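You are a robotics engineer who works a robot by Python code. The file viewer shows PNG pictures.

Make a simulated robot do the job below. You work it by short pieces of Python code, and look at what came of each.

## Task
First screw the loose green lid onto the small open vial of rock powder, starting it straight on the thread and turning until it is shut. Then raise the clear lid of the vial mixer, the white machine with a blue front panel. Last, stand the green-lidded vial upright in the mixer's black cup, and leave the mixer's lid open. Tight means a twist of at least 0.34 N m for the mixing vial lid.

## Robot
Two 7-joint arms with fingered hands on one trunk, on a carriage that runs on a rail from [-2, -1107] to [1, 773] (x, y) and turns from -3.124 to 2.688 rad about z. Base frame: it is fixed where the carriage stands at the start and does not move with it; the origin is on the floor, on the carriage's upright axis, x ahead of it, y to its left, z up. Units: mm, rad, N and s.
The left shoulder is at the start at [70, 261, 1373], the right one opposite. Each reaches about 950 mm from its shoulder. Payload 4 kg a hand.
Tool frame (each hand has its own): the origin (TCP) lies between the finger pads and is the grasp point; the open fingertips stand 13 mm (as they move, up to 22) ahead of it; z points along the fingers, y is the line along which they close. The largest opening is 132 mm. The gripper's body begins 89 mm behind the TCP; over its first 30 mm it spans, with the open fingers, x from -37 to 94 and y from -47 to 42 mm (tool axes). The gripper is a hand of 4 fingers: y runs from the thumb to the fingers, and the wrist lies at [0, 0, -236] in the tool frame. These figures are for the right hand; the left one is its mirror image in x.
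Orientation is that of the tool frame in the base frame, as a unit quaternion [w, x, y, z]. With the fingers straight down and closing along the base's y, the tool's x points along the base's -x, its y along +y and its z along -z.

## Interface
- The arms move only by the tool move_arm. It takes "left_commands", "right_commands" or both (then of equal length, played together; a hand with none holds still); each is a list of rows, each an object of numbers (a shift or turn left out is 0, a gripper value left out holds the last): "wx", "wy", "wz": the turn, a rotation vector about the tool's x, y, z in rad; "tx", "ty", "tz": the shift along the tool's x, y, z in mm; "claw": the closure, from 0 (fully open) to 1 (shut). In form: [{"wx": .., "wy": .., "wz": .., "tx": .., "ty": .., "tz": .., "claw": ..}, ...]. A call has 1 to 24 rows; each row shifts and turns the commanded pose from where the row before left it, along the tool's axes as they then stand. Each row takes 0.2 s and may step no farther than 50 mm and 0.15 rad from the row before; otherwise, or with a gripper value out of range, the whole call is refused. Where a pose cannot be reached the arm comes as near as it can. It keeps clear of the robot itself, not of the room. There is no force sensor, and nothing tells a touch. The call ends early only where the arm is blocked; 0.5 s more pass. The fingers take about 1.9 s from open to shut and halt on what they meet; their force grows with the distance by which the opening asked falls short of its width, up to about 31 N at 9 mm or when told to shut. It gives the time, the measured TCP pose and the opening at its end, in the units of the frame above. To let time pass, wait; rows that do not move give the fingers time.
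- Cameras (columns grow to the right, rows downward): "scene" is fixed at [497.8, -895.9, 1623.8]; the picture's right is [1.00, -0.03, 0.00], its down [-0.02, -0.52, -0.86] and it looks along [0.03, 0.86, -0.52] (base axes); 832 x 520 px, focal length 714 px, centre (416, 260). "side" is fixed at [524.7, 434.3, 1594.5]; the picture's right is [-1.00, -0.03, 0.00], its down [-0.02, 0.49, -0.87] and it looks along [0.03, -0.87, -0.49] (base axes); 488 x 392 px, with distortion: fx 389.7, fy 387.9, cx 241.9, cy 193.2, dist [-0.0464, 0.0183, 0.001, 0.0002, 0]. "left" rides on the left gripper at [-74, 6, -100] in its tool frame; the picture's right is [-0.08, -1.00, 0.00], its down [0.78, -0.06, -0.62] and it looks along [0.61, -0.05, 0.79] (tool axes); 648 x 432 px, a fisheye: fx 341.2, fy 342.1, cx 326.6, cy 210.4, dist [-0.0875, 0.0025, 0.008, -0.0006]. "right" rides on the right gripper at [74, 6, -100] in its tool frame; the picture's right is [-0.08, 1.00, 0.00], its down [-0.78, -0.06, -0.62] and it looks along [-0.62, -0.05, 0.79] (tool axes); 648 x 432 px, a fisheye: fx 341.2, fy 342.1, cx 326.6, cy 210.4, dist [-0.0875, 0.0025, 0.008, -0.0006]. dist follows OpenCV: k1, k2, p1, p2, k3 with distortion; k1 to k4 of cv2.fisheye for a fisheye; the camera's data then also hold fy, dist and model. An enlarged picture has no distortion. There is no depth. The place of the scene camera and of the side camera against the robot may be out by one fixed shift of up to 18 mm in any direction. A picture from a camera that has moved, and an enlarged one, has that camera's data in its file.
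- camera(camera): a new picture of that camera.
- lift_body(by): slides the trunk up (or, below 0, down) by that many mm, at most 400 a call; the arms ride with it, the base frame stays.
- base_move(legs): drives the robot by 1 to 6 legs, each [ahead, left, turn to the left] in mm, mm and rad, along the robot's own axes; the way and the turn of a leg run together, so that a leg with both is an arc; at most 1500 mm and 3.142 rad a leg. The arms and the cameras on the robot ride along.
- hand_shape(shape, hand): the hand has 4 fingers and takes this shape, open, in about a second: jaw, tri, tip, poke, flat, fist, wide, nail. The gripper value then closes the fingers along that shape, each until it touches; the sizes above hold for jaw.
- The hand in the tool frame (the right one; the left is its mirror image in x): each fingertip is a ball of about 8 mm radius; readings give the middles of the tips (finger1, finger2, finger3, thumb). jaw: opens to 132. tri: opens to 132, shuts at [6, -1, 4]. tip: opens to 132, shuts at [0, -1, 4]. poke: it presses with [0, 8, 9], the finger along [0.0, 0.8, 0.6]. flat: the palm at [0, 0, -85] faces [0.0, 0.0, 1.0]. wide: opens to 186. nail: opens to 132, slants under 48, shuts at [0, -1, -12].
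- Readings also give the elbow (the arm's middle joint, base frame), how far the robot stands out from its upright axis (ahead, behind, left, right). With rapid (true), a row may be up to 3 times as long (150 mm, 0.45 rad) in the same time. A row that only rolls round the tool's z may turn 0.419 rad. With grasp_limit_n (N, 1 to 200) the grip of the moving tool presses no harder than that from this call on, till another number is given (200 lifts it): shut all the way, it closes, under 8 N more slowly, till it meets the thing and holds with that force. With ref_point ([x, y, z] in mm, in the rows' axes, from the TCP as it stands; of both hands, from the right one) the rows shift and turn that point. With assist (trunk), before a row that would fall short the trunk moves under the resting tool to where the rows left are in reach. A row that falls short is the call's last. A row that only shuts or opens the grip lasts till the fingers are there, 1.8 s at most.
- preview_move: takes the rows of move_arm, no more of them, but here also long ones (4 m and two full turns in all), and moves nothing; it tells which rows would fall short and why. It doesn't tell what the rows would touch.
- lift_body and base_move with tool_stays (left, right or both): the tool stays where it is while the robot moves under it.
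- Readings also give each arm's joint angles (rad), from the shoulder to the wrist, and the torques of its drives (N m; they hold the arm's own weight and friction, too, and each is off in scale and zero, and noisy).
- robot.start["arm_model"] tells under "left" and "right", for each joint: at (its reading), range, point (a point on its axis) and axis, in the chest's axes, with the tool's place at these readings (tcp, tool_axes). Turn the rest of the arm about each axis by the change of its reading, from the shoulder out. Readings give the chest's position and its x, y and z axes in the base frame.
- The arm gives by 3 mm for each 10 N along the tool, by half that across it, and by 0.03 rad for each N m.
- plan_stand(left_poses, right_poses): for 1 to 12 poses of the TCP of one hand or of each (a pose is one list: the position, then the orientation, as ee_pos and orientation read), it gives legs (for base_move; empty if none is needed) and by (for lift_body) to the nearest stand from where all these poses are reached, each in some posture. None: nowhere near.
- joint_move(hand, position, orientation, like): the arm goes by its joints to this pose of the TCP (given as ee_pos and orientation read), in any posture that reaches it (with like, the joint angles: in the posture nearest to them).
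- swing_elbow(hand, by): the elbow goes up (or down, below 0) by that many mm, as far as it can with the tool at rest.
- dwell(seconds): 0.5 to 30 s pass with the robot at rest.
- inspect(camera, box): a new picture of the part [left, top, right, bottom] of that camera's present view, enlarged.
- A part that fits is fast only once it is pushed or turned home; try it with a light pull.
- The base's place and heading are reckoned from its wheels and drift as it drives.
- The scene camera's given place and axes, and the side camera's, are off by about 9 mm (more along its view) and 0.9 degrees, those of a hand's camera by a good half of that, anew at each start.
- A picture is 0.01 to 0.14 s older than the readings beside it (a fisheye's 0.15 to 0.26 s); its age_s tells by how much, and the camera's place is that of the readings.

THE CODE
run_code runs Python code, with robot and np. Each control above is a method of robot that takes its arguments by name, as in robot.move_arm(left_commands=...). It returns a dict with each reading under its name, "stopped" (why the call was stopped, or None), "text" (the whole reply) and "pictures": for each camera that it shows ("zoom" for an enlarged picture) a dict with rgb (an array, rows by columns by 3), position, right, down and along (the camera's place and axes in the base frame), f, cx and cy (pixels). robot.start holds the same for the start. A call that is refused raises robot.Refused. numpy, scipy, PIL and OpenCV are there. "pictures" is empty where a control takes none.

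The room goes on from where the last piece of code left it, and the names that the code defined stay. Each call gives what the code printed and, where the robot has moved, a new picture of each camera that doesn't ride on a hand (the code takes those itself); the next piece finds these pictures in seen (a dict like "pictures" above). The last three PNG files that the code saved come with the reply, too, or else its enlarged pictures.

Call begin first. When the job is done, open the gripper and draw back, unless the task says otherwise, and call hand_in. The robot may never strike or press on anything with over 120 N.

Request:
begin()

```text
The code runs in /workdir/runs/start0.
time_s: 0.0
left_ee_pos: [407.7, -38.4, 1468.4]
left_orientation: [0.0, 0.0, 1.0, 0.0]
left_opening: 131.7
left_shape: jaw
left_fingertips: [[-22.4, 74.4, 4.5], [0.0, 74.5, 5.5], [23.2, 73.9, 5.6], [-0.2, -75.6, 4.1]]
left_joint angles: [2.173, 0.108, -1.435, 1.319, -1.014, 1.883, -0.227]
left_joint torques: [17.2, 2.83, 7.49, -4.52, 0.73, 0.07, 0.03]
left_elbow: [376.6, 268.1, 1589.0]
right_ee_pos: [272.1, -305.5, 1454.0]
right_orientation: [0.0, 0.001, 1.0, 0.001]
right_opening: 131.9
right_shape: jaw
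right_fingertips: [[22.3, 73.9, 4.2], [-0.2, 73.8, 5.4], [-23.0, 72.9, 5.0], [0.1, -74.4, 4.4]]
right_joint angles: [0.288, 2.335, 0.311, 2.089, -0.611, 1.66, 2.147]
right_joint torques: [3.6, 9.37, 4.33, -6.29, 0.87, 0.03, 0.01]
right_elbow: [23.1, -524.0, 1635.4]
trunk travel left (down, up): [-850.0, 90.0]
robot x, y, heading: [0.1, -0.4, 0.002]
stands out: [516.0, 218.0, 984.0, 1317.0]
chest position: [0.1, -0.4, 1371.9]
chest axes: [[1.0, 0.0, 0.0], [0.0, 1.0, 0.0], [0.0, 0.0, 1.0]]
at 0 s; pictures: scene, side
```

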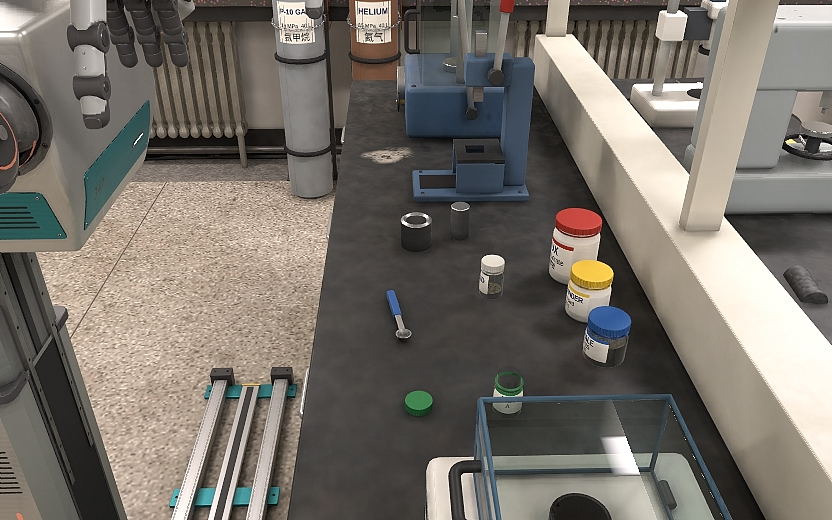

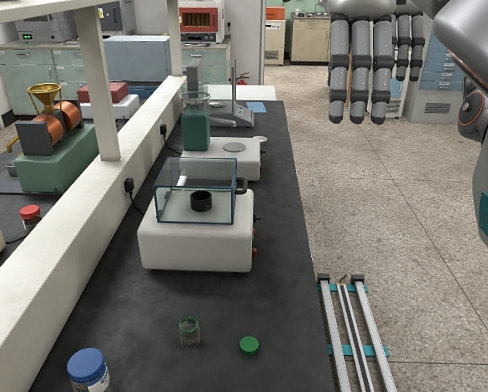

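```python
print(robot.start.keys())
for k,v in robot.start.items():
    if k not in ('pictures','text'): print(k, v)
for k,p in robot.start['pictures'].items():
    print(k,{a:b for a,b in p.items() if a!='rgb'})
from PIL import Image
r=robot.inspect(camera='scene',box=[380,340,560,450]); Image.fromarray(r['pictures']['zoom']['rgb']).save('a.png')
print({a:b for a,b in r['pictures']['zoom'].items() if a!='rgb'}, r['pictures']['zoom']['rgb'].shape)
r=robot.inspect(camera='side',box=[120,130,290,290]); Image.fromarray(r['pictures']['zoom']['rgb']).save('b.png')
r=robot.inspect(camera='side',box=[160,295,280,380]); Image.fromarray(r['pictures']['zoom']['rgb']).save('c.png')
```

```text
dict_keys(['stopped', 'text', 'time_s', 'left_ee_pos', 'left_orientation', 'left_opening', 'left_shape', 'left_fingertips', 'left_joint angles', 'left_joint torques', 'left_elbow', 'right_ee_pos', 'right_orientation', 'right_opening', 'right_shape', 'right_fingertips', 'right_joint angles', 'right_joint torques', 'right_elbow', 'trunk travel left (down, up)', 'robot x, y, heading', 'stands out', 'chest position', 'chest axes', 'pictures', 'arm_model'])
stopped None
time_s 0.0
left_ee_pos [407.7, -38.4, 1468.4]
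left_orientation [0.0, 0.0, 1.0, 0.0]
left_opening 131.7
left_shape jaw
left_fingertips [[-22.4, 74.4, 4.5], [0.0, 74.5, 5.5], [23.2, 73.9, 5.6], [-0.2, -75.6, 4.1]]
left_joint angles [2.173, 0.108, -1.435, 1.319, -1.014, 1.883, -0.227]
left_joint torques [17.2, 2.83, 7.49, -4.52, 0.73, 0.07, 0.03]
left_elbow [376.6, 268.1, 1589.0]
right_ee_pos [272.1, -305.5, 1454.0]
right_orientation [0.0, 0.001, 1.0, 0.001]
right_opening 131.9
right_shape jaw
right_fingertips [[22.3, 73.9, 4.2], [-0.2, 73.8, 5.4], [-23.0, 72.9, 5.0], [0.1, -74.4, 4.4]]
right_joint angles [0.288, 2.335, 0.311, 2.089, -0.611, 1.66, 2.147]
right_joint torques [3.6, 9.37, 4.33, -6.29, 0.87, 0.03, 0.01]
right_elbow [23.1, -524.0, 1635.4]
trunk travel left (down, up) [-850.0, 90.0]
robot x, y, heading [0.1, -0.4, 0.002]
stands out [516.0, 218.0, 984.0, 1317.0]
chest position [0.1, -0.4, 1371.9]
chest axes [[1.0, 0.0, 0.0], [0.0, 1.0, 0.0], [0.0, 0.0, 1.0]]
arm_model {'left': {'at': [2.17346, 0.10804, -1.43396, 1.32017, -1.01386, 1.88304, -0.22619], 'range': [[-1.15192, 2.96706], [-0.40143, 2.56563], [-2.56563, 2.56563], [0.03491, 2.51327], [-2.86234, 2.86234], [-2.00713, 2.00713], [-3.00197, 3.00197]], 'point': [[70.0, 187.9, 0.0], [70.0, 261.0, 0.0], [161.6, 273.0, 63.0], [375.5, 270.3, 215.4], [422.8, 183.2, 263.6], [407.7, -39.7, 332.6], [407.7, -39.7, 277.6]], 'axis': [[0.0, -1.0, 0.0], [-0.5668, 0.0, 0.8239], [-0.8191, -0.1077, -0.5635], [0.5736, -0.1356, -0.8078], [-0.2134, 0.9274, -0.3072], [0.9745, 0.2243, 0.0], [0.0, 0.0001, 1.0]], 'slides': [False, False, False, False, False, False, False], 'tcp': [407.7, -39.7, 96.3], 'tool_axes': [[-1.0, 0.0, 0.0], [0.0, 1.0, -0.0001], [0.0, -0.0001, -1.0]]}, 'right': {'at': [0.28833, 2.33543, 0.31084, 2.08846, -0.61139, 1.65928, 2.14728], 'range': [[-1.15192, 2.96706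], [-0.40143, 2.56563], [-2.56563, 2.56563], [0.03491, 2.51327], [-2.86234, 2.86234], [-2.00713, 2.00713], [-3.00197, 3.00197]], 'point': [[70.0, -188.0, 0.0], [70.0, -261.1, 0.0], [48.0, -341.7, 74.2], [23.3, -523.3, 262.4], [119.5, -482.4, 297.5], [272.1, -306.5, 318.0], [272.2, -306.4, 263.0]], 'axis': [[0.0, -1.0, 0.0], [-0.9587, 0.0, -0.2844], [-0.1969, -0.7216, 0.6637], [-0.4887, 0.6591, 0.5716], [0.836, 0.5411, 0.0909], [-0.5433, 0.8395, 0.0], [0.0021, 0.0013, -1.0]], 'slides': [False, False, False, False, False, False, False], 'tcp': [272.6, -306.2, 81.6], 'tool_axes': [[-1.0, 0.0021, -0.0021], [0.0021, 1.0, 0.0013], [0.0021, 0.0013, -1.0]]}}
scene {'position': array([ 497.8, -895.9, 1623.8]), 'right': array([ 0.9996, -0.0295,  0.    ]), 'down': array([-0.0152, -0.5164, -0.8562]), 'along': array([ 0.0253,  0.8559, -0.5166]), 'f': 714.3, 'cx': 416.0, 'cy': 260.0, 'age_s': 0.028}
right {'position': array([ 198.8, -300.1, 1553.3]), 'right': array([7.910e-02, 9.968e-01, 8.000e-04]), 'down': array([ 0.7837, -0.0626,  0.6181]), 'along': array([ 0.6161, -0.0483, -0.7861]), 'f': 341.2, 'cx': 326.6, 'cy': 210.4, 'fy': 342.1, 'dist': array([-0.0875,  0.0025,  0.008 , -0.0006]), 'model': 'fisheye', 'age_s': 0.223}
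left {'position': array([ 480.7,  -36.6, 1568.9]), 'right': array([ 7.670e-02, -9.971e-01,  5.000e-04]), 'down': array([-0.7847, -0.06  ,  0.617 ]), 'along': array([-0.6151, -0.0477, -0.787 ]), 'f': 341.2, 'cx': 326.6, 'cy': 210.4, 'fy': 342.1, 'dist': array([-0.0875,  0.0025,  0.008 , -0.0006]), 'model': 'fisheye', 'age_s': 0.21}
side {'position': array([ 524.7,  434.3, 1594.5]), 'right': array([-0.9994, -0.0345,  0.    ]), 'down': array([-0.0168,  0.4878, -0.8728]), 'along': array([ 0.0301, -0.8723, -0.4881]), 'f': 389.7, 'cx': 241.9, 'cy': 193.2, 'fy': 387.9, 'dist': array([-0.0464,  0.0183,  0.001 ,  0.0002,  0.    ]), 'model': 'radial', 'age_s': 0.019}
{'position': array([ 497.8, -895.9, 1623.8]), 'right': array([ 0.9996, -0.0295,  0.    ]), 'down': array([-0.0152, -0.5164, -0.8562]), 'along': array([ 0.0253,  0.8559, -0.5166]), 'f': 3301.9, 'cx': 166.4, 'cy': -364.0, 'age_s': 0.028} (520, 832, 3)
at 0 s; pictures: a.png, b.png, c.png
```

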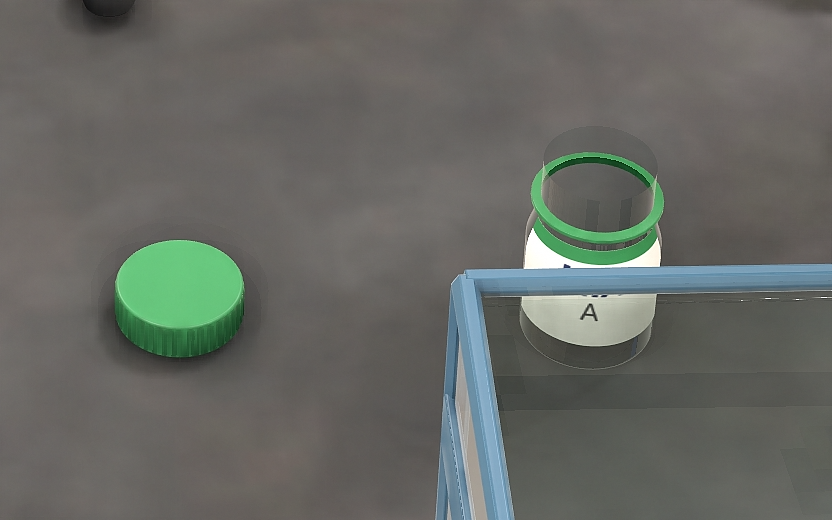

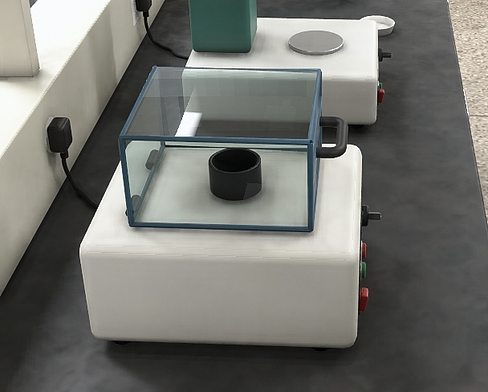

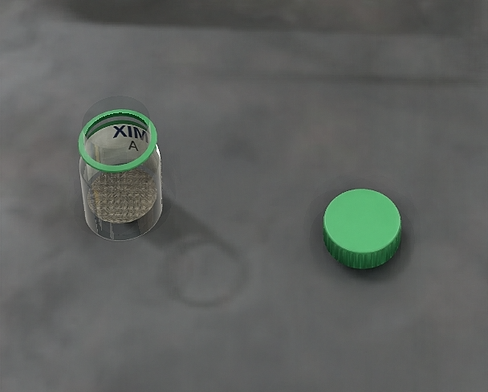

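```python
import cv2
from scipy.spatial.transform import Rotation as Rot
np.set_printoptions(precision=3,suppress=True,linewidth=150)
def ray(p,u,v):
    fx=p['f']; fy=p.get('fy',fx)
    K=np.array([[fx,0,p['cx']],[0,fy,p['cy']],[0,0,1.]])
    pt=np.array([[[u,v]]],float)
    if p.get('model')=='fisheye':
        x,y=cv2.fisheye.undistortPoints(pt,K,np.array(p['dist'],float))[0,0]
    elif p.get('model')=='radial':
        x,y=cv2.undistortPoints(pt,K,np.array(p['dist'],float))[0,0]
    else:
        x,y=(u-p['cx'])/fx,(v-p['cy'])/fy
    d=x*np.array(p['right'])+y*np.array(p['down'])+np.array(p['along'])
    return np.array(p['position'],float),d/np.linalg.norm(d)
def proj(p,P):
    P=np.atleast_2d(np.array(P,float))-p['position']
    C=np.stack([P@p['right'],P@p['down'],P@p['along']],1)
    fx=p['f']; fy=p.get('fy',fx)
    K=np.array([[fx,0,p['cx']],[0,fy,p['cy']],[0,0,1.]])
    if p.get('model')=='fisheye':
        return cv2.fisheye.projectPoints(C[None],np.zeros(3),np.zeros(3),K,np.array(p['dist'],float))[0].reshape(-1,2)
    D=np.array(p['dist'],float) if p.get('model')=='radial' else np.zeros(5)
    return cv2.projectPoints(C,np.zeros(3),np.zeros(3),K,D)[0].reshape(-1,2)
def tri(rs):
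    A=np.zeros((3,3));b=np.zeros(3)
    for o,d in rs:
        M=np.eye(3)-np.outer(d,d);A+=M;b+=M@o
    X=np.linalg.solve(A,b)
    return X,[round(float(np.linalg.norm(np.cross(X-o,d))),1) for o,d in rs]
def onz(r,z):
    o,d=r; return o+d*(z-o[2])/d[2]
def save(p,n,s=1):
    im=Image.fromarray(p['rgb'])
    if s!=1: im=im.resize((int(im.width*s),int(im.height*s)),Image.LANCZOS)
    im.save(n)
def zoom(cam,box,n=None):
    p=robot.inspect(camera=cam,box=[int(x) for x in box])['pictures']['zoom']
    if n: save(p,n)
    return p
def cam(c,n=None,s=1):
    p=robot.camera(camera=c)['pictures'][c]
    if n: save(p,n,s)
    return p
S0=robot.start['pictures']
zs=zoom('scene',[380,340,560,450]); zd=zoom('side',[160,295,280,380]); zm=zoom('side',[120,130,290,290])
print('lid top',tri([ray(zs,179.5,283),ray(zd,362,220.5)]))
print('vial ring',tri([ray(zs,597,197),ray(zd,118,141)]))
print('vial bottom',tri([ray(zs,587,324),ray(zd,124,210)]))
print('box corner',tri([ray(S0['scene'],480,398),ray(zm,309,143)]))
print('box corner2',tri([ray(S0['scene'],669,396),ray(zm,123,139)]))
print('cup',tri([ray(S0['scene'],580,512),ray(zm,235,161)]))
save(S0['left'],'a.png',1.5);save(S0['right'],'b.png',1.5)
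zoom('scene',[400,380,760,520],'c.png')
```

```text
lid top (array([ 526.868, -120.403,  920.483]), [2.1, 2.1])
vial ring (array([ 652.899, -131.103,  961.709]), [2.0, 2.0])
vial bottom (array([ 653.22 , -131.002,  910.15 ]), [1.9, 1.9])
box corner (array([ 576.131, -376.136, 1153.491]), [1.1, 1.1])
box corner2 (array([ 759.95 , -377.849, 1153.167]), [1.3, 1.3])
cup (array([ 662.813, -457.121, 1085.46 ]), [0.9, 0.9])
at 0 s; pictures: a.png, b.png, c.png
```

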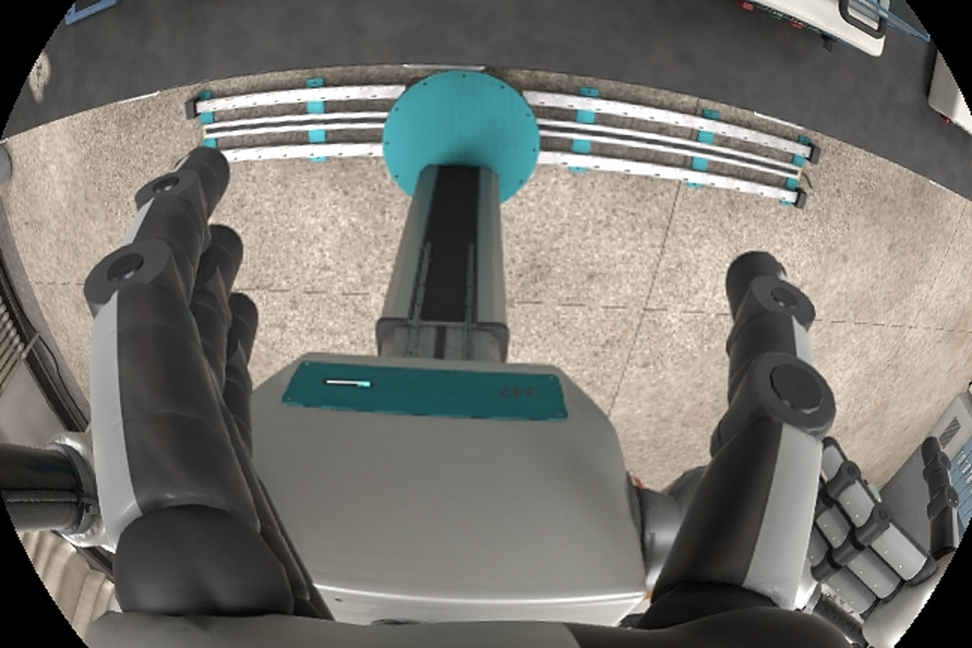

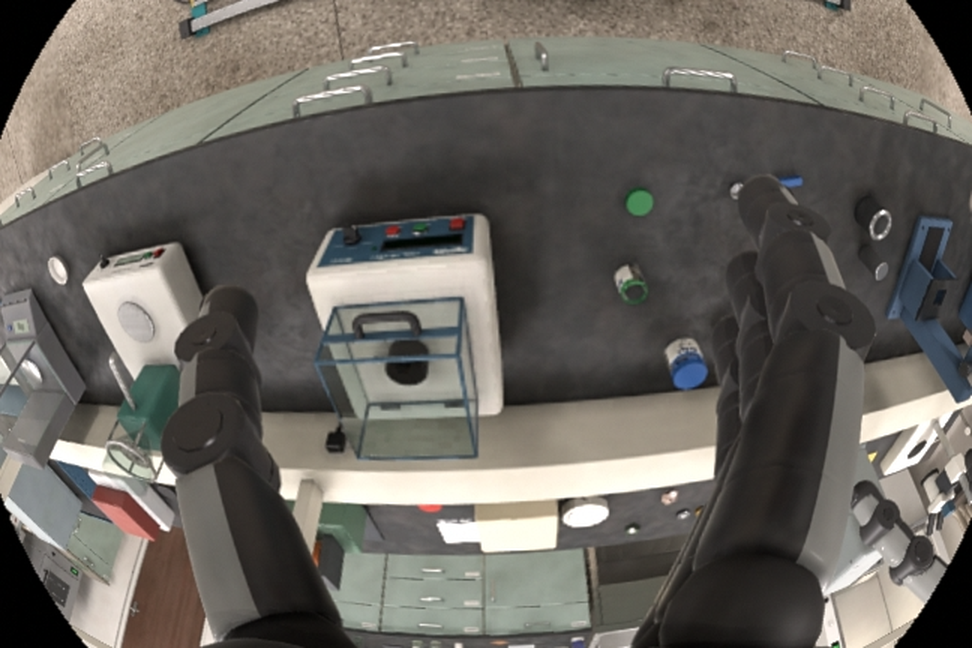

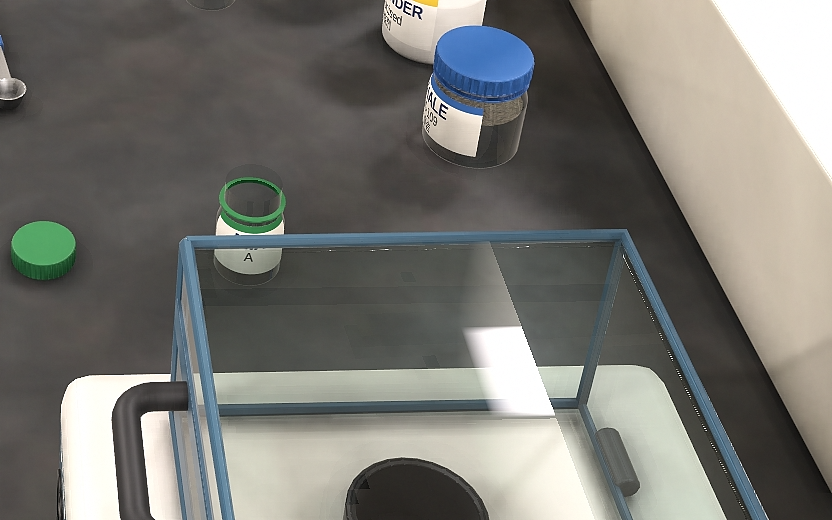

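```python
ST={k:v for k,v in robot.start.items()}
def upd(r):
    for k,v in r.items():
        if k not in('pictures',): ST[k]=v
    if r.get('stopped'): print('STOPPED:',r['stopped'])
    return r
def q2R(q): return Rot.from_quat([q[1],q[2],q[3],q[0]]).as_matrix()
def R2q(R):
    q=Rot.from_matrix(R).as_quat(); return [float(q[3]),float(q[0]),float(q[1]),float(q[2])]
def pose(h): return np.array(ST[h+'_ee_pos'],float),q2R(ST[h+'_orientation'])
def Rz(a): return Rot.from_rotvec([0,0,a]).as_matrix()
def Ry(a): return Rot.from_rotvec([0,a,0]).as_matrix()
def Rx(a): return Rot.from_rotvec([a,0,0]).as_matrix()
DOWN=np.diag([-1.,1,-1])
def rows_for(p0,R0,wps,mm=40,rad=0.13):
    rows=[]
    for p1,R1 in wps:
        p1=np.array(p1,float)
        rv=Rot.from_matrix(R0.T@R1).as_rotvec()
        n=int(max(1,np.ceil(np.linalg.norm(p1-p0)/mm),np.ceil(np.linalg.norm(rv)/rad)))
        R=R0.copy()
        for i in range(n):
            t=R.T@((p1-p0)/n); w=rv/n
            rows.append(dict(tx=float(t[0]),ty=float(t[1]),tz=float(t[2]),wx=float(w[0]),wy=float(w[1]),wz=float(w[2])))
            R=R@Rot.from_rotvec(w).as_matrix()
        p0,R0=p1,R1
    return rows
def play(h,rows,**kw):
    r=None
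    for i in range(0,len(rows),24):
        r=upd(robot.move_arm(**{h+'_commands':rows[i:i+24]},**kw))
        if r.get('stopped'): break
    return r
def goto(h,p,R=None,mm=40,rad=0.13,**kw):
    p0,R0=pose(h)
    if R is None: R=R0
    r=play(h,rows_for(p0,R0,[(p,R)],mm,rad),**kw)
    p1,R1=pose(h)
    print(h,'at',p1,'err',p1-np.array(p),'rot err',Rot.from_matrix(R1@R.T).as_rotvec(),'open',ST[h+'_opening'])
    return r
def prev(h,wps):
    p0,R0=pose(h)
    rows=rows_for(p0,R0,wps,200,0.6)
    return robot.preview_move(**{h+'_commands':rows})['text']
def show(h):
    p,R=pose(h)
    print(h,p,ST[h+'_orientation'],'open',ST[h+'_opening'],'\n tips',ST[h+'_fingertips'],'\n q',ST[h+'_joint angles'],'\n tau',ST[h+'_joint torques'],'elbow',ST[h+'_elbow'])
r=upd(robot.hand_shape(shape='tri',hand='right')); show('right')
r=upd(robot.hand_shape(shape='tip',hand='left')); show('left')
r=upd(robot.move_arm(left_commands=[dict(claw=0.68)],right_commands=[dict(claw=0.68)])); show('right'); show('left')
print(r['text'], r['pictures'].keys())
cam('right','a.png',1.3);cam('left','b.png',1.3); zoom('side',[300,0,488,150],'c.png')
```

```text
right [ 272.1 -305.5 1454. ] [0.0, 0.001, 1.0, 0.001] open 132.0 
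 tips [[22.3, 73.9, 4.2], [-0.2, 73.8, 5.4], [-22.5, 99.4, -9.2], [-0.4, -75.6, 4.1]] 
 q [0.288, 2.335, 0.311, 2.089, -0.611, 1.66, 2.147] 
 tau [3.62, 9.57, 4.28, -5.91, 0.97, -0.01, 0.0] elbow [23.1, -524.0, 1635.4]
left [ 407.7  -38.4 1468.4] [0.0, 0.0, 1.0, 0.0] open 131.8 
 tips [[-22.9, 99.7, -9.2], [0.0, 74.5, 5.5], [22.8, 100.1, -10.5], [0.4, -76.4, 3.2]] 
 q [2.173, 0.108, -1.435, 1.319, -1.014, 1.883, -0.227] 
 tau [17.2, 2.94, 7.44, -4.46, 0.72, 0.07, 0.02] elbow [376.5, 271.9, 1589.0]
right [ 272.1 -305.5 1454. ] [0.0, 0.001, 1.0, 0.001] open 42.4 
 tips [[22.6, 27.7, 5.8], [-0.1, 28.4, 4.5], [-23.4, 101.9, -11.5], [0.1, -29.6, 3.0]] 
 q [0.288, 2.335, 0.311, 2.089, -0.611, 1.66, 2.147] 
 tau [3.69, 9.6, 4.35, -6.1, 0.96, 0.03, -0.04] elbow [23.1, -524.0, 1635.4]
left [ 407.7  -38.4 1468.4] [0.0, 0.0, 1.0, 0.0] open 42.6 
 tips [[-23.9, 101.6, -10.8], [-0.2, 28.2, 4.7], [22.9, 101.2, -11.2], [-0.2, -31.0, 3.0]] 
 q [2.173, 0.108, -1.435, 1.319, -1.014, 1.883, -0.227] 
 tau [17.18, 2.96, 7.52, -4.44, 0.78, 0.08, 0.06] elbow [376.5, 271.9, 1589.0]
time_s: 4.3
left_ee_pos: [407.7, -38.4, 1468.4]
left_orientation: [0.0, 0.0, 1.0, 0.0]
left_opening: 42.6
left_shape: tip
left_fingertips: [[-23.9, 101.6, -10.8], [-0.2, 28.2, 4.7], [22.9, 101.2, -11.2], [-0.2, -31.0, 3.0]]
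left_joint angles: [2.173, 0.108, -1.435, 1.319, -1.014, 1.883, -0.227]
left_joint torques: [17.18, 2.96, 7.52, -4.44, 0.78, 0.08, 0.06]
left_elbow: [376.5, 271.9, 1589.0]
right_ee_pos: [272.1, -305.5, 1454.0]
right_orientation: [0.0, 0.001, 1.0, 0.001]
right_opening: 42.4
right_shape: tri
right_fingertips: [[22.6, 27.7, 5.8], [-0.1, 28.4, 4.5], [-23.4, 101.9, -11.5], [0.1, -29.6, 3.0]]
right_joint angles: [0.288, 2.335, 0.311, 2.089, -0.611, 1.66, 2.147]
right_joint torques: [3.69, 9.6, 4.35, -6.1, 0.96, 0.03, -0.04]
right_elbow: [23.1, -524.0, 1635.4]
left joints allow a turn about the tool's z of: [2.793, -3.84]
right joints allow a turn about the tool's z of: [1.047, -5.585]
trunk travel left (down, up): [-850.0, 90.0]
robot x, y, heading: [0.1, -0.4, 0.002]
stands out: [516.0, 218.0, 984.0, 1317.0]
chest position: [0.1, -0.4, 1371.9]
chest axes: [[1.0, 0.0, 0.0], [0.0, 1.0, 0.0], [0.0, 0.0, 1.0]] dict_keys([])
at 4 s; pictures: scene, side, a.png, b.png, c.png
```

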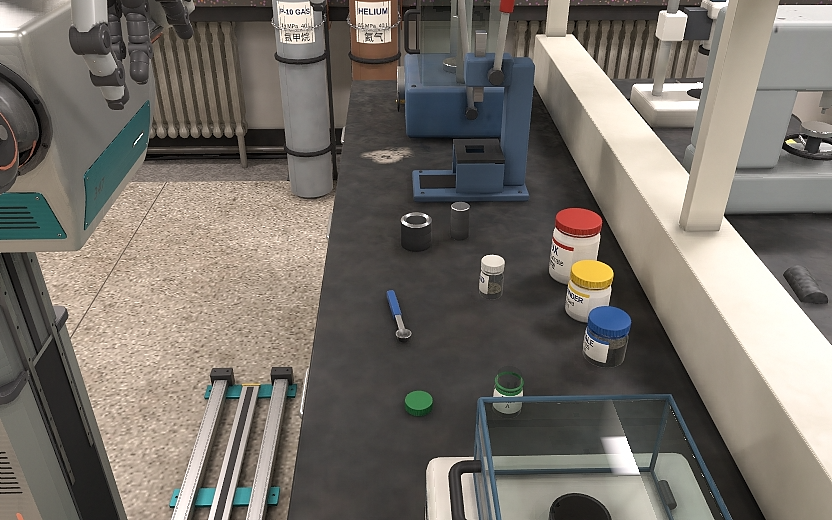

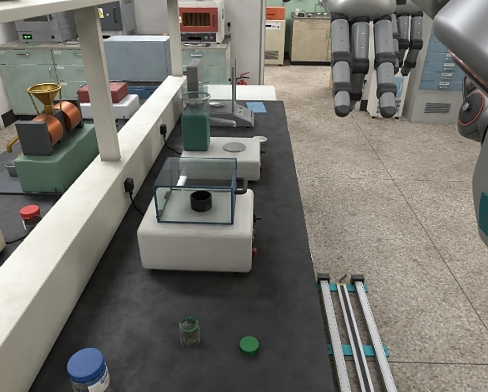

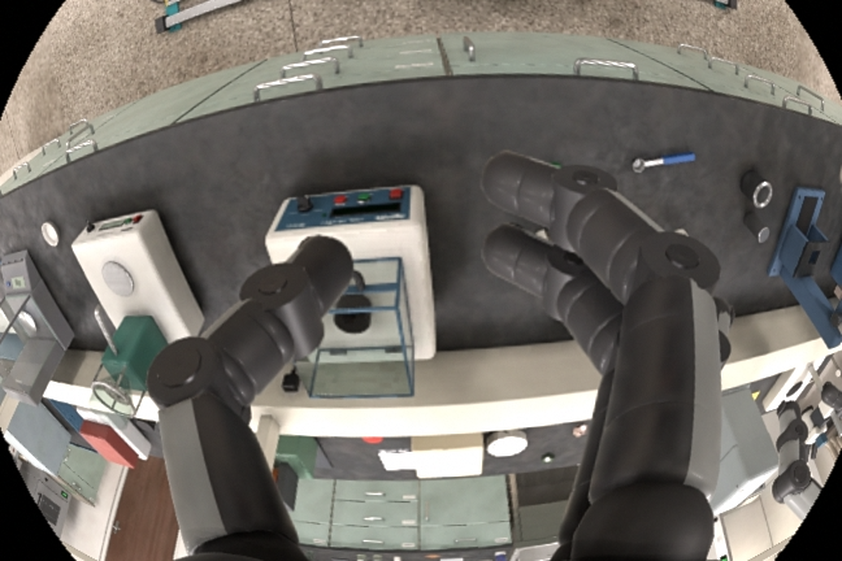

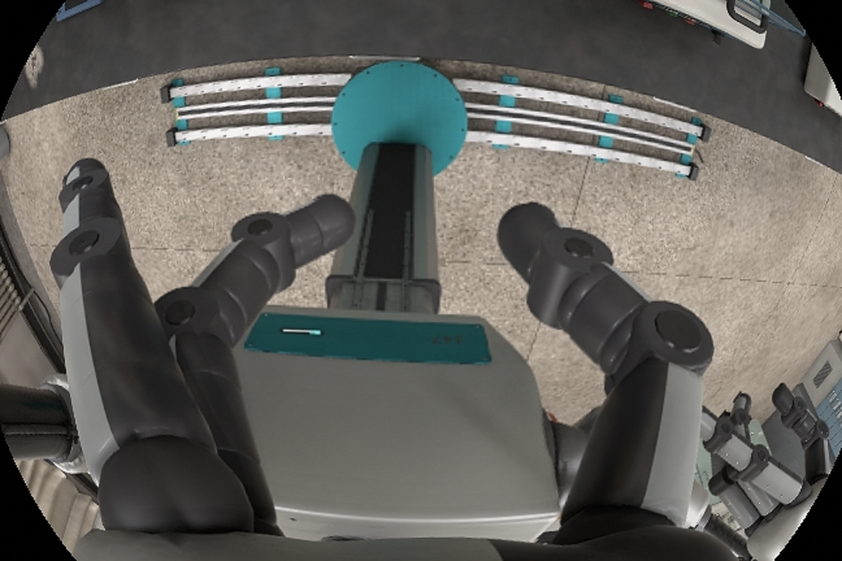

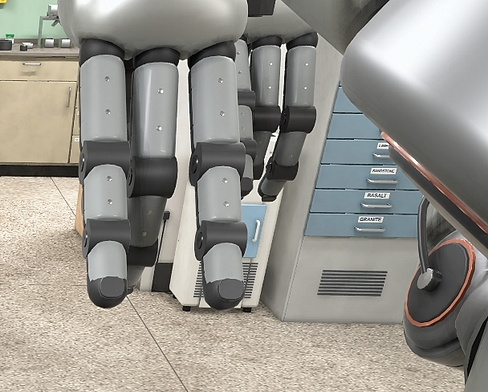

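```python
sc=seen['scene']; sd=seen['side']
for n,uv in dict(spoon=(403,335),spat=(390,293),smallvial=(491,291),blue=(605,352),yellow=(588,310),red=(574,270),ring=(416,243),pin=(459,235),edge1=(291,500),edge2=(335,200)).items():
    print(n,onz(ray(sc,*uv),905))
def Rside(az,t):  # left hand, camera up
    z=np.array([np.cos(az)*np.cos(t),np.sin(az)*np.cos(t),-np.sin(t)])
    y=np.array([-np.sin(az),np.cos(az),0]); x=np.cross(y,z)
    return np.stack([x,y,z],1)
RL=Rside(-0.7,0.15); print(RL)
pl=[653,-131,940]
print(robot.plan_stand(left_poses=[pl+R2q(RL),[560,-50,960]+R2q(RL)],right_poses=[[653,-131,975]+R2q(DOWN),[527,-120,915]+R2q(DOWN)])['text'])
print(prev('left',[([450,150,1300],DOWN),([500,100,1200],RL),([560,-50,960],RL),(pl,RL)]))
print(prev('right',[([450,-250,1300],DOWN),([527,-120,1050],DOWN),([527,-120,915],DOWN),([653,-131,975],DOWN)]))
```

```text
spoon [504.332  54.856 905.   ]
spat [482.566 180.856 905.   ]
smallvial [666.021 181.98  905.   ]
blue [827.838   0.293 905.   ]
yellow [828.111 117.281 905.   ]
red [832.588 249.294 905.   ]
ring [534.972 361.71  905.   ]
pin [624.839 392.412 905.   ]
edge1 [ 359.511 -281.417  905.   ]
edge2 [357.532 563.135 905.   ]
[[-0.114  0.644  0.756]
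 [ 0.096  0.765 -0.637]
 [-0.989  0.    -0.149]]
legs: []
by: -100.0
every row is in reach
left fingertips at the last pose, as now bent (base frame): [[713.0, -50.0, 965.0], [675.0, -114.0, 940.0], [707.0, -46.0, 920.0], [635.0, -158.0, 940.0]]
right hand would fall short: row 4, 5, 6 (row 4: joint 1, 2 at its end (1 is at the shoulder); short by 91.0 mm and 0.0 rad; another posture of the arm reaches the last pose; with assist the robot looks for a place from which the rows are in reach)
right fingertips at the last pose, as now bent (base frame): [[632.0, -104.0, 971.0], [655.0, -104.0, 971.0], [677.0, -30.0, 988.0], [655.0, -162.0, 973.0]]
at 4 s; pictures: scene, side
```

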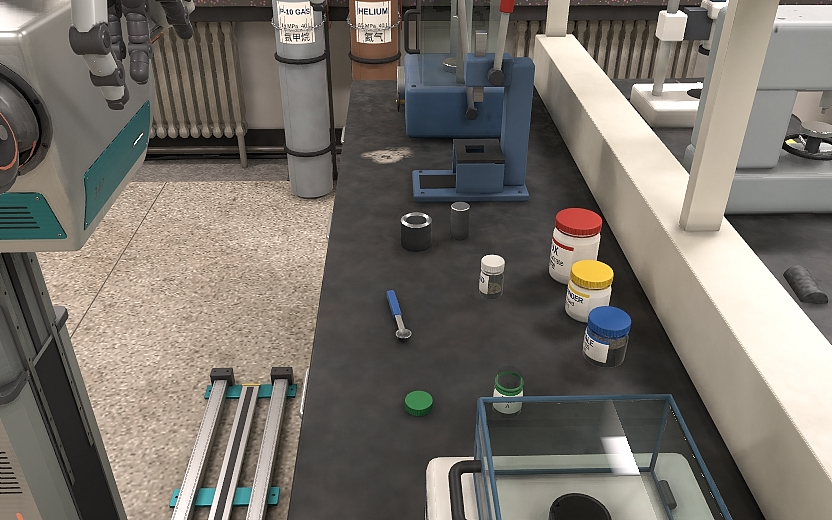

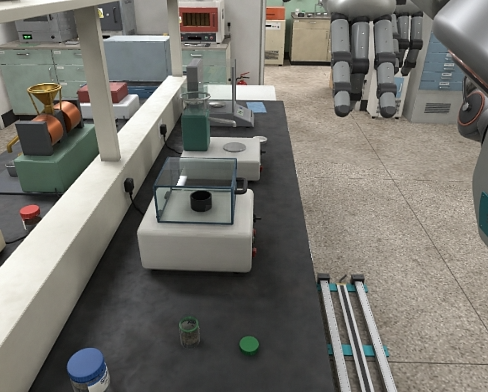

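```python
from scipy.optimize import least_squares
AM=robot.start['arm_model']
def fk(h,q,chest=None,cR=None):
    m=AM[h]; R=np.eye(3); t=np.zeros(3); pts=[]
    if chest is None: chest=np.array(ST['chest position'],float)
    if cR is None: cR=np.array(ST['chest axes'],float).T
    for i in range(7):
        a=np.array(m['axis'][i]);a=a/np.linalg.norm(a);p=np.array(m['point'][i])
        pts.append(R@p+t)
        Ri=Rot.from_rotvec(a*(q[i]-m['at'][i])).as_matrix()
        t=R@(p-Ri@p)+t; R=R@Ri
    P=R@np.array(m['tcp'])+t; RR=R@np.array(m['tool_axes']).T
    return cR@P+chest,cR@RR,np.array(pts)@cR.T+chest
def ik(h,p,R,q0,chest=None,w=0.002):
    rg=np.array(AM[h]['range'])
    def f(q):
        P,RR,_=fk(h,q,chest)
        return np.r_[(P-p)/100,Rot.from_matrix(RR@R.T).as_rotvec(),w*(q-q0)]
    q0=np.clip(q0,rg[:,0]+.02,rg[:,1]-.02)
    s=least_squares(f,q0,bounds=(rg[:,0]+.01,rg[:,1]-.01))
    return s.x,np.linalg.norm(s.fun[:6])
def iks(h,p,R,chest=None,n=25):
    rg=np.array(AM[h]['range']);out=[];rs=np.random.RandomState(0)
    for i in range(n):
        q,e=ik(h,np.array(p,float),R,rs.uniform(rg[:,0],rg[:,1]),chest)
        if e<2e-3: out.append((np.min(np.minimum(q-rg[:,0],rg[:,1]-q)[:6]),q,fk(h,q,chest)[2][3]))
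    out.sort(key=lambda x:-x[0])
    for m,q,e in out[:8]: print(round(m,2),q,e.round())
    return out
print(fk('right',ST['right_joint angles'])[:2])
ch=np.array([0,0,1250.])
o=iks('right',[653,-131,975],DOWN,ch);print()
o=iks('left',[653,-131,940],RL,ch)
```

```text
(array([ 272.402, -306.572, 1453.318]), array([[-1.   ,  0.001,  0.001],
       [ 0.001,  1.   ,  0.001],
       [-0.001,  0.001, -1.   ]]))
0.44 [ 1.779  0.325 -2.129  1.12  -1.159  1.234  2.238] [ 427. -355. 1309.]
0.36 [ 1.387  0.377 -1.325  1.108 -1.803  1.651  2.271] [ 423. -370. 1192.]
0.32 [ 1.355  0.405 -1.361  1.533  1.367 -1.684 -0.475] [ 418. -380. 1180.]
0.22 [ 1.255  0.337 -1.052  1.123 -2.027  1.79   2.227] [ 418. -359. 1153.]
0.09 [ 1.14   0.309 -1.028  1.515  1.111 -1.915 -0.56 ] [ 407. -349. 1113.]
0.01 [ 1.069  0.251 -0.906  1.502  0.995 -1.997 -0.615] [ 401. -330. 1090.]
0.01 [ 1.96   0.192 -2.556  1.17  -0.739  1.015  2.095] [ 421. -315. 1366.]
0.01 [ 1.069  0.251 -0.906  1.502  0.995 -1.997 -0.615] [ 401. -330. 1090.]

0.65 [ 0.814  0.254 -1.483  1.426 -0.772 -0.51  -2.992] [340. 324. 999.]
0.6 [ 0.652  0.201 -1.269  1.438 -0.693 -0.432  2.992] [303. 306. 961.]
0.49 [ 0.477  0.093 -1.036  1.476 -0.479 -0.384  2.515] [256. 269. 926.]
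0.27 [ 0.287 -0.132 -0.411  1.44  -2.456  0.428 -2.254] [202. 200. 905.]
0.22 [ 0.395  0.015 -0.59   1.473 -2.647  0.385 -1.828] [237. 249. 916.]
0.18 [ 0.237 -0.223 -0.311  1.43  -2.395  0.473 -2.452] [184. 169. 906.]
0.18 [ 0.237 -0.225 -0.309  1.43  -2.394  0.474 -2.455] [184. 169. 906.]
0.11 [ 0.191 -0.295 -0.535  1.611  0.174 -0.53   1.256] [163. 137. 910.]
at 4 s; pictures: none, as the robot has not moved
```

```python
def ikfix(h,p,R,q0,j,val,chest):
    rg=np.array(AM[h]['range'])
    def f(q):
        P,RR,_=fk(h,q,chest)
        return np.r_[(P-p)/100,Rot.from_matrix(RR@R.T).as_rotvec(),q[j]-val]
    s=least_squares(f,np.array(q0,float))
    return s.x,np.linalg.norm(s.fun)
for az in(-0.5,-0.8,-1.1):
  q=np.array([0.814,0.254,-1.483,1.426,-0.772,-0.51,-2.992]);print(az)
  for v in(-1.5,-1.8,-2.1,-2.4):
    q,e=ikfix('left',np.array([653,-131,940.]),Rside(az,0.15),q,2,v,ch);print(q,round(e,4),fk('left',q,ch)[2][3].round())
  q=np.array([0.814,0.254,-1.483,1.426,-0.772+np.pi,0.51,-2.992+np.pi])
  for v in(-1.5,-1.8,-2.1,-2.4):
    q,e=ikfix('left',np.array([653,-131,940.]),Rside(az,0.15),q,2,v,ch);print(q,round(e,4),fk('left',q,ch)[2][3].round())
print('right')
for P in ([527,-120,915.],[653,-131,975.],[663,-457,1120.],[450,-250,1250.]):
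  q=np.array([1.779,0.325,-2.129,1.12,-1.159,1.234,2.238])
  for v in(-1.5,-1.8,-2.1):
    q,e=ikfix('right',np.array(P),DOWN,q,2,v,ch);print(P,q,round(e,4),fk('right',q,ch)[2][3].round())
```

```text
-0.5
[ 0.783  0.175 -1.5    1.437 -0.717 -0.79  -3.055] 0.0 [334. 295. 988.]
[ 1.009  0.189 -1.8    1.451 -0.63  -0.918 -2.805] 0.0 [ 381.  301. 1046.]
[ 1.232  0.139 -2.1    1.471 -0.518 -1.034 -2.556] 0.0 [ 416.  286. 1111.]
[ 1.445  0.019 -2.4    1.498 -0.379 -1.134 -2.285] 0.0 [ 437.  247. 1180.]
[ 1.016  0.204 -1.5    1.652  2.781  0.938 -0.106] 0.0 [ 387.  306. 1056.]
[ 1.253  0.144 -1.8    1.641  2.837  1.056  0.191] 0.0 [ 422.  284. 1127.]
[ 1.477  0.004 -2.1    1.619  2.94   1.155  0.505] 0.0 [ 440.  236. 1199.]
[ 1.67  -0.22  -2.4    1.587  3.092  1.219  0.852] 0.0 [ 430.  159. 1263.]
-0.8
[ 0.859  0.286 -1.5    1.39  -0.878 -0.367 -2.85 ] 0.0 [ 349.  336. 1012.]
[ 1.08   0.293 -1.8    1.382 -0.935 -0.501 -2.51 ] 0.0 [ 389.  339. 1072.]
[ 1.288  0.237 -2.1    1.387 -0.897 -0.651 -2.258] 0.0 [ 420.  322. 1132.]
[ 1.479  0.12  -2.4    1.399 -0.809 -0.808 -2.023] 0.0 [ 439.  284. 1193.]
[ 1.064  0.312 -1.5    1.616  2.847  0.507 -0.135] 0.0 [ 389.  345. 1075.]
[ 1.275  0.263 -1.8    1.643  2.711  0.653  0.255] 0.0 [ 420.  329. 1136.]
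[ 1.477  0.146 -2.1    1.651  2.666  0.814  0.594] 0.0 [ 439.  288. 1199.]
[ 1.654 -0.052 -2.4    1.645  2.699  0.985  0.927] 0.0 [ 442.  221. 1258.]
-1.1
[ 0.89   0.321 -1.465  1.42   0.119  0.018 -3.881] 0.0705 [ 355.  349. 1024.]
[ 1.273  0.32  -1.8    1.577  2.265  0.281 -5.652] 0.0 [ 415.  349. 1137.]
[ 1.448  0.233 -2.1    1.592  2.151  0.507 -5.328] 0.0 [ 434.  321. 1189.]
[ 1.609  0.075 -2.4    1.589  2.177  0.75  -5.091] 0.0 [ 444.  268. 1241.]
[ 1.12   0.34  -1.503  1.417  3.104 -0.005 -0.373] 0.0065 [ 397.  356. 1094.]
[ 1.273  0.32  -1.8    1.577  2.265  0.281  0.632] 0.0 [ 415.  349. 1137.]
[ 1.448  0.233 -2.1    1.592  2.151  0.507  0.955] 0.0 [ 434.  321. 1189.]
[ 1.609  0.075 -2.4    1.589  2.177  0.75   1.192] 0.0 [ 444.  268. 1241.]
right
[527, -120, 915.0] [ 1.332  0.537 -1.5    1.605 -1.777  1.526  2.635] 0.0 [ 397. -425. 1173.]
[527, -120, 915.0] [ 1.539  0.519 -1.8    1.6   -1.606  1.327  2.66 ] 0.0 [ 408. -419. 1232.]
[527, -120, 915.0] [ 1.738  0.451 -2.1    1.603 -1.419  1.116  2.647] 0.0 [ 415. -399. 1292.]
[653, -131, 975.0] [ 1.474  0.387 -1.5    1.103 -1.666  1.561  2.285] 0.0 [ 425. -373. 1218.]
[653, -131, 975.0] [ 1.622  0.376 -1.8    1.104 -1.432  1.406  2.282] 0.0 [ 428. -370. 1261.]
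[653, -131, 975.0] [ 1.766  0.331 -2.1    1.118 -1.184  1.249  2.244] 0.0 [ 427. -357. 1304.]
[663, -457, 1120.0] [ 1.715  0.826 -1.5    0.899 -1.605  1.77   1.643] 0.0 [ 342. -514. 1292.]
[663, -457, 1120.0] [ 1.849  0.82  -1.8    0.901 -1.408  1.669  1.638] 0.0 [ 338. -513. 1319.]
[663, -457, 1120.0] [ 1.977  0.791 -2.1    0.912 -1.208  1.567  1.615] 0.0 [ 334. -507. 1347.]
[450, -250, 1250.0] [ 2.018  0.869 -1.5    1.77  -1.189  1.907  2.549] 0.0 [ 308. -525. 1366.]
[450, -250, 1250.0] [ 2.24   0.869 -1.8    1.779 -1.094  1.766  2.478] 0.0 [ 281. -526. 1408.]
[450, -250, 1250.0] [ 2.458  0.827 -2.1    1.791 -0.987  1.626  2.392] 0.0 [ 254. -517. 1451.]
at 4 s; pictures: none, as the robot has not moved
```

```python
def jm(h,p,R,like=None):
    kw={} if like is None else dict(like=[float(x) for x in like])
    r=upd(robot.joint_move(hand=h,position=[float(x) for x in p],orientation=R2q(R),**kw)); show(h); return r
RL=Rside(-0.7,0.15)
goto('left',[450,150,1420],DOWN)
q,e=ik('left',np.array([520,150,1290.]),RL,np.array([1.4,0.6,-2.0,1.8,-0.9,-0.7,-2.2]));print(q,e)
jm('left',[520,150,1290],RL,q)
r=upd(robot.hand_shape(shape='jaw',hand='right'))
jm('right',[450,-230,1400],DOWN,[2.24,0.869,-1.8,1.779,-1.094,1.766,2.478])
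r=upd(robot.lift_body(by=-120)); print(r['text'])
```

```text
left at [ 449.2  148.5 1420.2] err [-0.8 -1.5  0.2] rot err [-0.002  0.     0.   ] open 42.8
[ 1.821  1.225 -2.256  2.42  -0.606 -0.542 -2.695] 1.1563730140276548e-05
left [ 520.   149.6 1290.2] [0.611, 0.259, 0.713, -0.225] open 42.8 
 tips [[-23.6, 100.9, -11.1], [0.3, 28.9, 5.2], [22.8, 100.9, -10.6], [-0.2, -31.0, 3.0]] 
 q [1.744, 1.243, -2.176, 2.423, -0.579, -0.527, -2.74] 
 tau [11.03, -2.49, 7.79, 1.96, -0.38, -0.37, 0.0] elbow [217.9, 605.7, 1383.8]
Traceback (most recent call last):
  File "code7", line 10, in <module>
    jm('right',[450,-230,1400],DOWN,[2.24,0.869,-1.8,1.779,-1.094,1.766,2.478])
    ~~^^^^^^^^^^^^^^^^^^^^^^^^^^^^^^^^^^^^^^^^^^^^^^^^^^^^^^^^^^^^^^^^^^^^^^^^^
  File "code7", line 4, in jm
    r=upd(robot.joint_move(hand=h,position=[float(x) for x in p],orientation=R2q(R),**kw)); show(h); return r
          ~~~~~~~~~~~~~~~~^^^^^^^^^^^^^^^^^^^^^^^^^^^^^^^^^^^^^^^^^^^^^^^^^^^^^^^^^^^^^^^
Refused: it found no way there; nothing moved
at 11 s; pictures: scene, side
```

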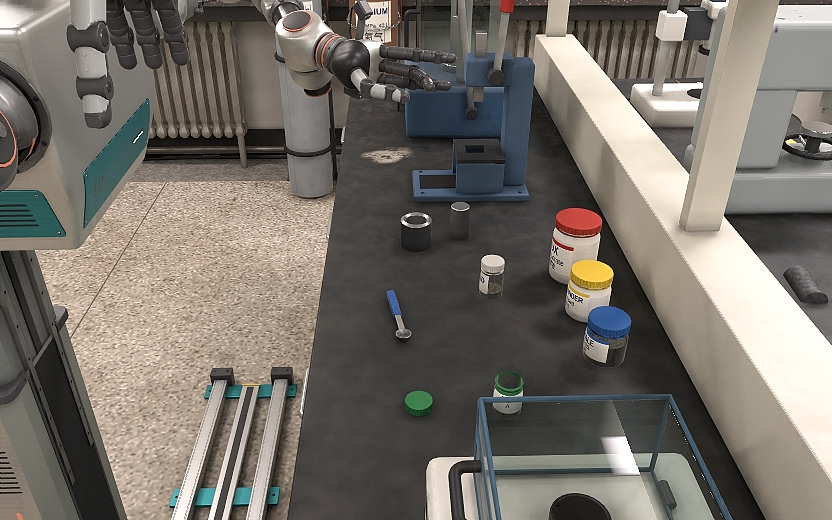

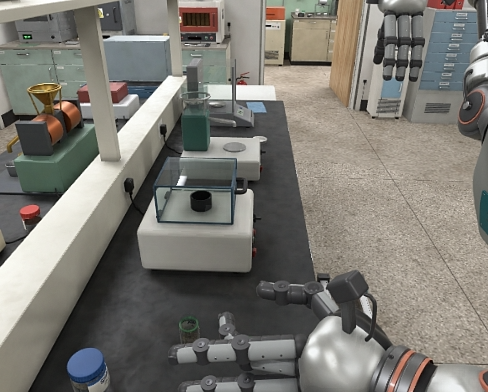

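```python
q0=np.array(ST['right_joint angles'])
for P in ([450,-230,1400],[400,-350,1330],[450,-230,1280],[380,-420,1280]):
    q1,e=ik('right',np.array(P,float),DOWN,np.array([2.24,0.869,-1.8,1.779,-1.094,1.766,2.478]))
    print(P,q1,e)
    print(np.array([fk('right',q0+(q1-q0)*s)[0] for s in np.linspace(0,1,6)]).round().tolist())
for P in ([400,-350,1330],[380,-420,1280],[330,-480,1250]):
    print(prev('right',[(P,DOWN)]))
```

```text
[450, -230, 1400] [ 2.265  0.804 -1.782  1.73  -1.052  1.788  2.502] 3.727564121722884e-07
[[272.0, -306.0, 1455.0], [285.0, -379.0, 1444.0], [324.0, -390.0, 1408.0], [379.0, -340.0, 1386.0], [421.0, -269.0, 1385.0], [450.0, -230.0, 1400.0]]
[400, -350, 1330] [ 2.25   1.205 -1.825  1.97  -1.198  1.829  2.354] 1.4014585124167484e-06
[[272.0, -306.0, 1455.0], [271.0, -384.0, 1434.0], [290.0, -411.0, 1387.0], [328.0, -393.0, 1346.0], [368.0, -360.0, 1327.0], [400.0, -350.0, 1330.0]]
[450, -230, 1280] [ 2.106  0.87  -1.86   1.917 -1.21   1.58   2.569] 1.2294437894516644e-06
[[272.0, -306.0, 1455.0], [291.0, -376.0, 1425.0], [331.0, -381.0, 1370.0], [382.0, -326.0, 1326.0], [419.0, -256.0, 1297.0], [450.0, -230.0, 1280.0]]
[380, -420, 1280] [ 2.216  1.435 -1.854  2.014 -1.336  1.855  2.172] 2.6230052771894077e-06
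[[272.0, -306.0, 1455.0], [268.0, -393.0, 1431.0], [277.0, -436.0, 1379.0], [307.0, -438.0, 1325.0], [346.0, -422.0, 1290.0], [380.0, -420.0, 1280.0]]
every row is in reach
right fingertips at the last pose, as now bent (base frame): [[378.0, -278.0, 1323.0], [401.0, -278.0, 1323.0], [424.0, -275.0, 1324.0], [401.0, -423.0, 1326.0]]
every row is in reach
right fingertips at the last pose, as now bent (base frame): [[358.0, -348.0, 1273.0], [381.0, -348.0, 1273.0], [404.0, -345.0, 1274.0], [381.0, -493.0, 1276.0]]
every row is in reach
right fingertips at the last pose, as now bent (base frame): [[308.0, -408.0, 1243.0], [331.0, -408.0, 1243.0], [354.0, -405.0, 1244.0], [331.0, -553.0, 1245.0]]
at 11 s; pictures: scene, side
```

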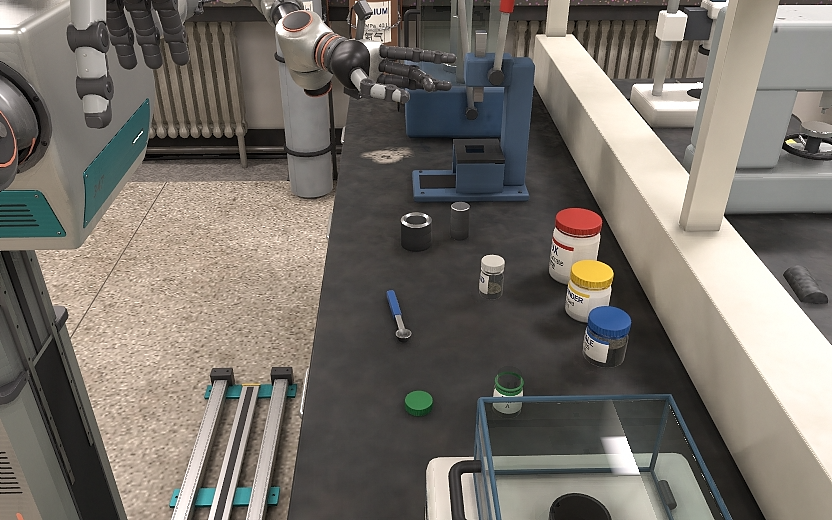

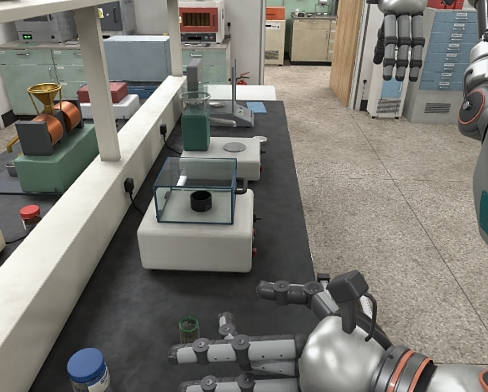

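```python
for P in ([400,-350,1330],[380,-420,1280],[450,-230,1280]):
    q1,e=ik('right',np.array(P,float),DOWN,np.array([2.24,0.869,-1.8,1.779,-1.094,1.766,2.478]))
    try:
        r=jm('right',P,DOWN,q1); print(r['text']); break
    except robot.Refused as ex: print(P,ex)
```

```text
right [ 400.2 -351.  1330.3] [-0.001, 0.0, 1.0, 0.0] open 131.4 
 tips [[22.2, 73.4, 5.3], [-0.5, 74.0, 4.8], [-22.2, 73.7, 5.0], [-0.5, -74.5, 2.9]] 
 q [2.169, 1.208, -1.726, 1.963, -1.211, 1.862, 2.363] 
 tau [12.11, -7.65, 7.54, -2.33, 1.01, -0.02, -0.02] elbow [207.7, -595.9, 1461.0]
time_s: 15.1
left_ee_pos: [519.5, 149.7, 1290.0]
left_orientation: [0.61, 0.261, 0.713, -0.226]
left_opening: 42.8
left_shape: tip
left_fingertips: [[-23.6, 100.9, -11.1], [0.3, 28.9, 5.2], [22.8, 100.9, -10.6], [-0.2, -31.0, 3.0]]
left_joint angles: [1.784, 1.239, -2.217, 2.423, -0.593, -0.527, -2.716]
left_joint torques: [10.86, -2.94, 7.85, 1.79, -0.34, -0.42, 0.0]
left_elbow: [215.1, 606.4, 1387.5]
right_ee_pos: [400.2, -351.0, 1330.3]
right_orientation: [-0.001, 0.0, 1.0, 0.0]
right_opening: 131.4
right_shape: jaw
right_fingertips: [[22.2, 73.4, 5.3], [-0.5, 74.0, 4.8], [-22.2, 73.7, 5.0], [-0.5, -74.5, 2.9]]
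right_joint angles: [2.169, 1.208, -1.726, 1.963, -1.211, 1.862, 2.363]
right_joint torques: [12.11, -7.65, 7.54, -2.33, 1.01, -0.02, -0.02]
right_elbow: [207.7, -595.9, 1461.0]
trunk travel left (down, up): [-850.0, 90.0]
robot x, y, heading: [0.1, -0.4, 0.002]
stands out: [589.0, 218.0, 984.0, 1317.0]
chest position: [-0.4, -0.4, 1374.0]
chest axes: [[1.0, 0.0, 0.0001], [0.0, 1.0, 0.0002], [-0.0001, -0.0002, 1.0]]
at 15 s; pictures: scene, side
```

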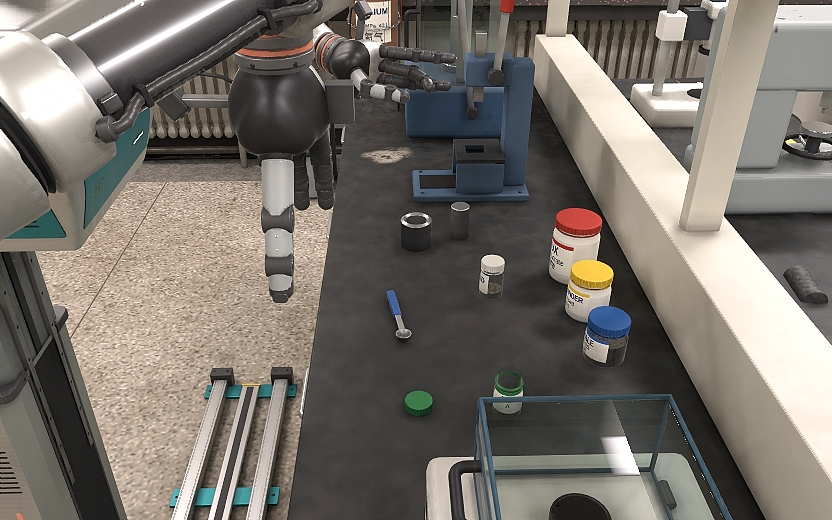

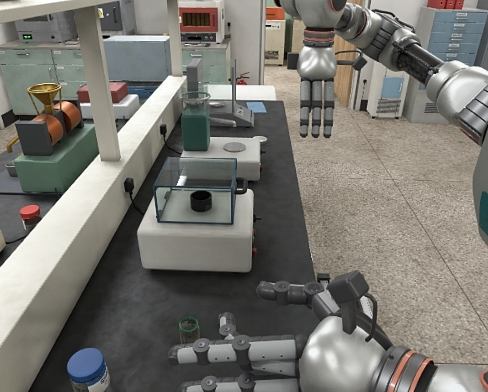

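```python
goto('right',[470,-200,1300],DOWN)
r=upd(robot.lift_body(by=-120))
goto('right',[527,-120,1060],DOWN); show('right'); show('left')
V=[]
def snap(h,n=None,s=1.4):
    upd(robot.dwell(seconds=0.5))
    r=robot.camera(camera=h); p=r['pictures'][h]
    if h+'_ee_pos' in r: upd(r)
    p['pose']=pose(h); p['tips']=np.array(ST[h+'_fingertips'])
    if n: save(p,n,s)
    return p
V.append(snap('right','a.png'))
```

```text
right at [ 469.8 -198.  1301.7] err [-0.2  2.   1.7] rot err [0.    0.002 0.002] open 131.4
right at [ 527.2 -118.8 1063.1] err [0.2 1.2 3.1] rot err [0.    0.002 0.002] open 131.4
right [ 527.2 -118.8 1063.1] [-0.001, -0.001, 1.0, 0.0] open 131.4 
 tips [[22.2, 73.4, 5.3], [-0.5, 74.0, 4.8], [-22.2, 73.7, 5.0], [-0.5, -74.5, 2.9]] 
 q [1.845, 0.524, -1.841, 1.632, -1.339, 1.431, 2.63] 
 tau [21.96, 0.13, 8.66, -1.3, 0.81, -0.09, 0.02] elbow [398.2, -419.0, 1337.2]
left [ 518.   150.1 1172.3] [0.612, 0.26, 0.712, -0.225] open 42.8 
 tips [[-23.6, 100.9, -11.1], [0.3, 28.9, 5.2], [22.8, 100.9, -10.6], [-0.2, -31.0, 3.0]] 
 q [1.784, 1.239, -2.217, 2.423, -0.592, -0.529, -2.717] 
 tau [10.77, -2.74, 7.75, 1.81, -0.35, -0.48, -0.01] elbow [213.6, 606.3, 1266.0]
at 21 s; pictures: scene, side, a.png
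```

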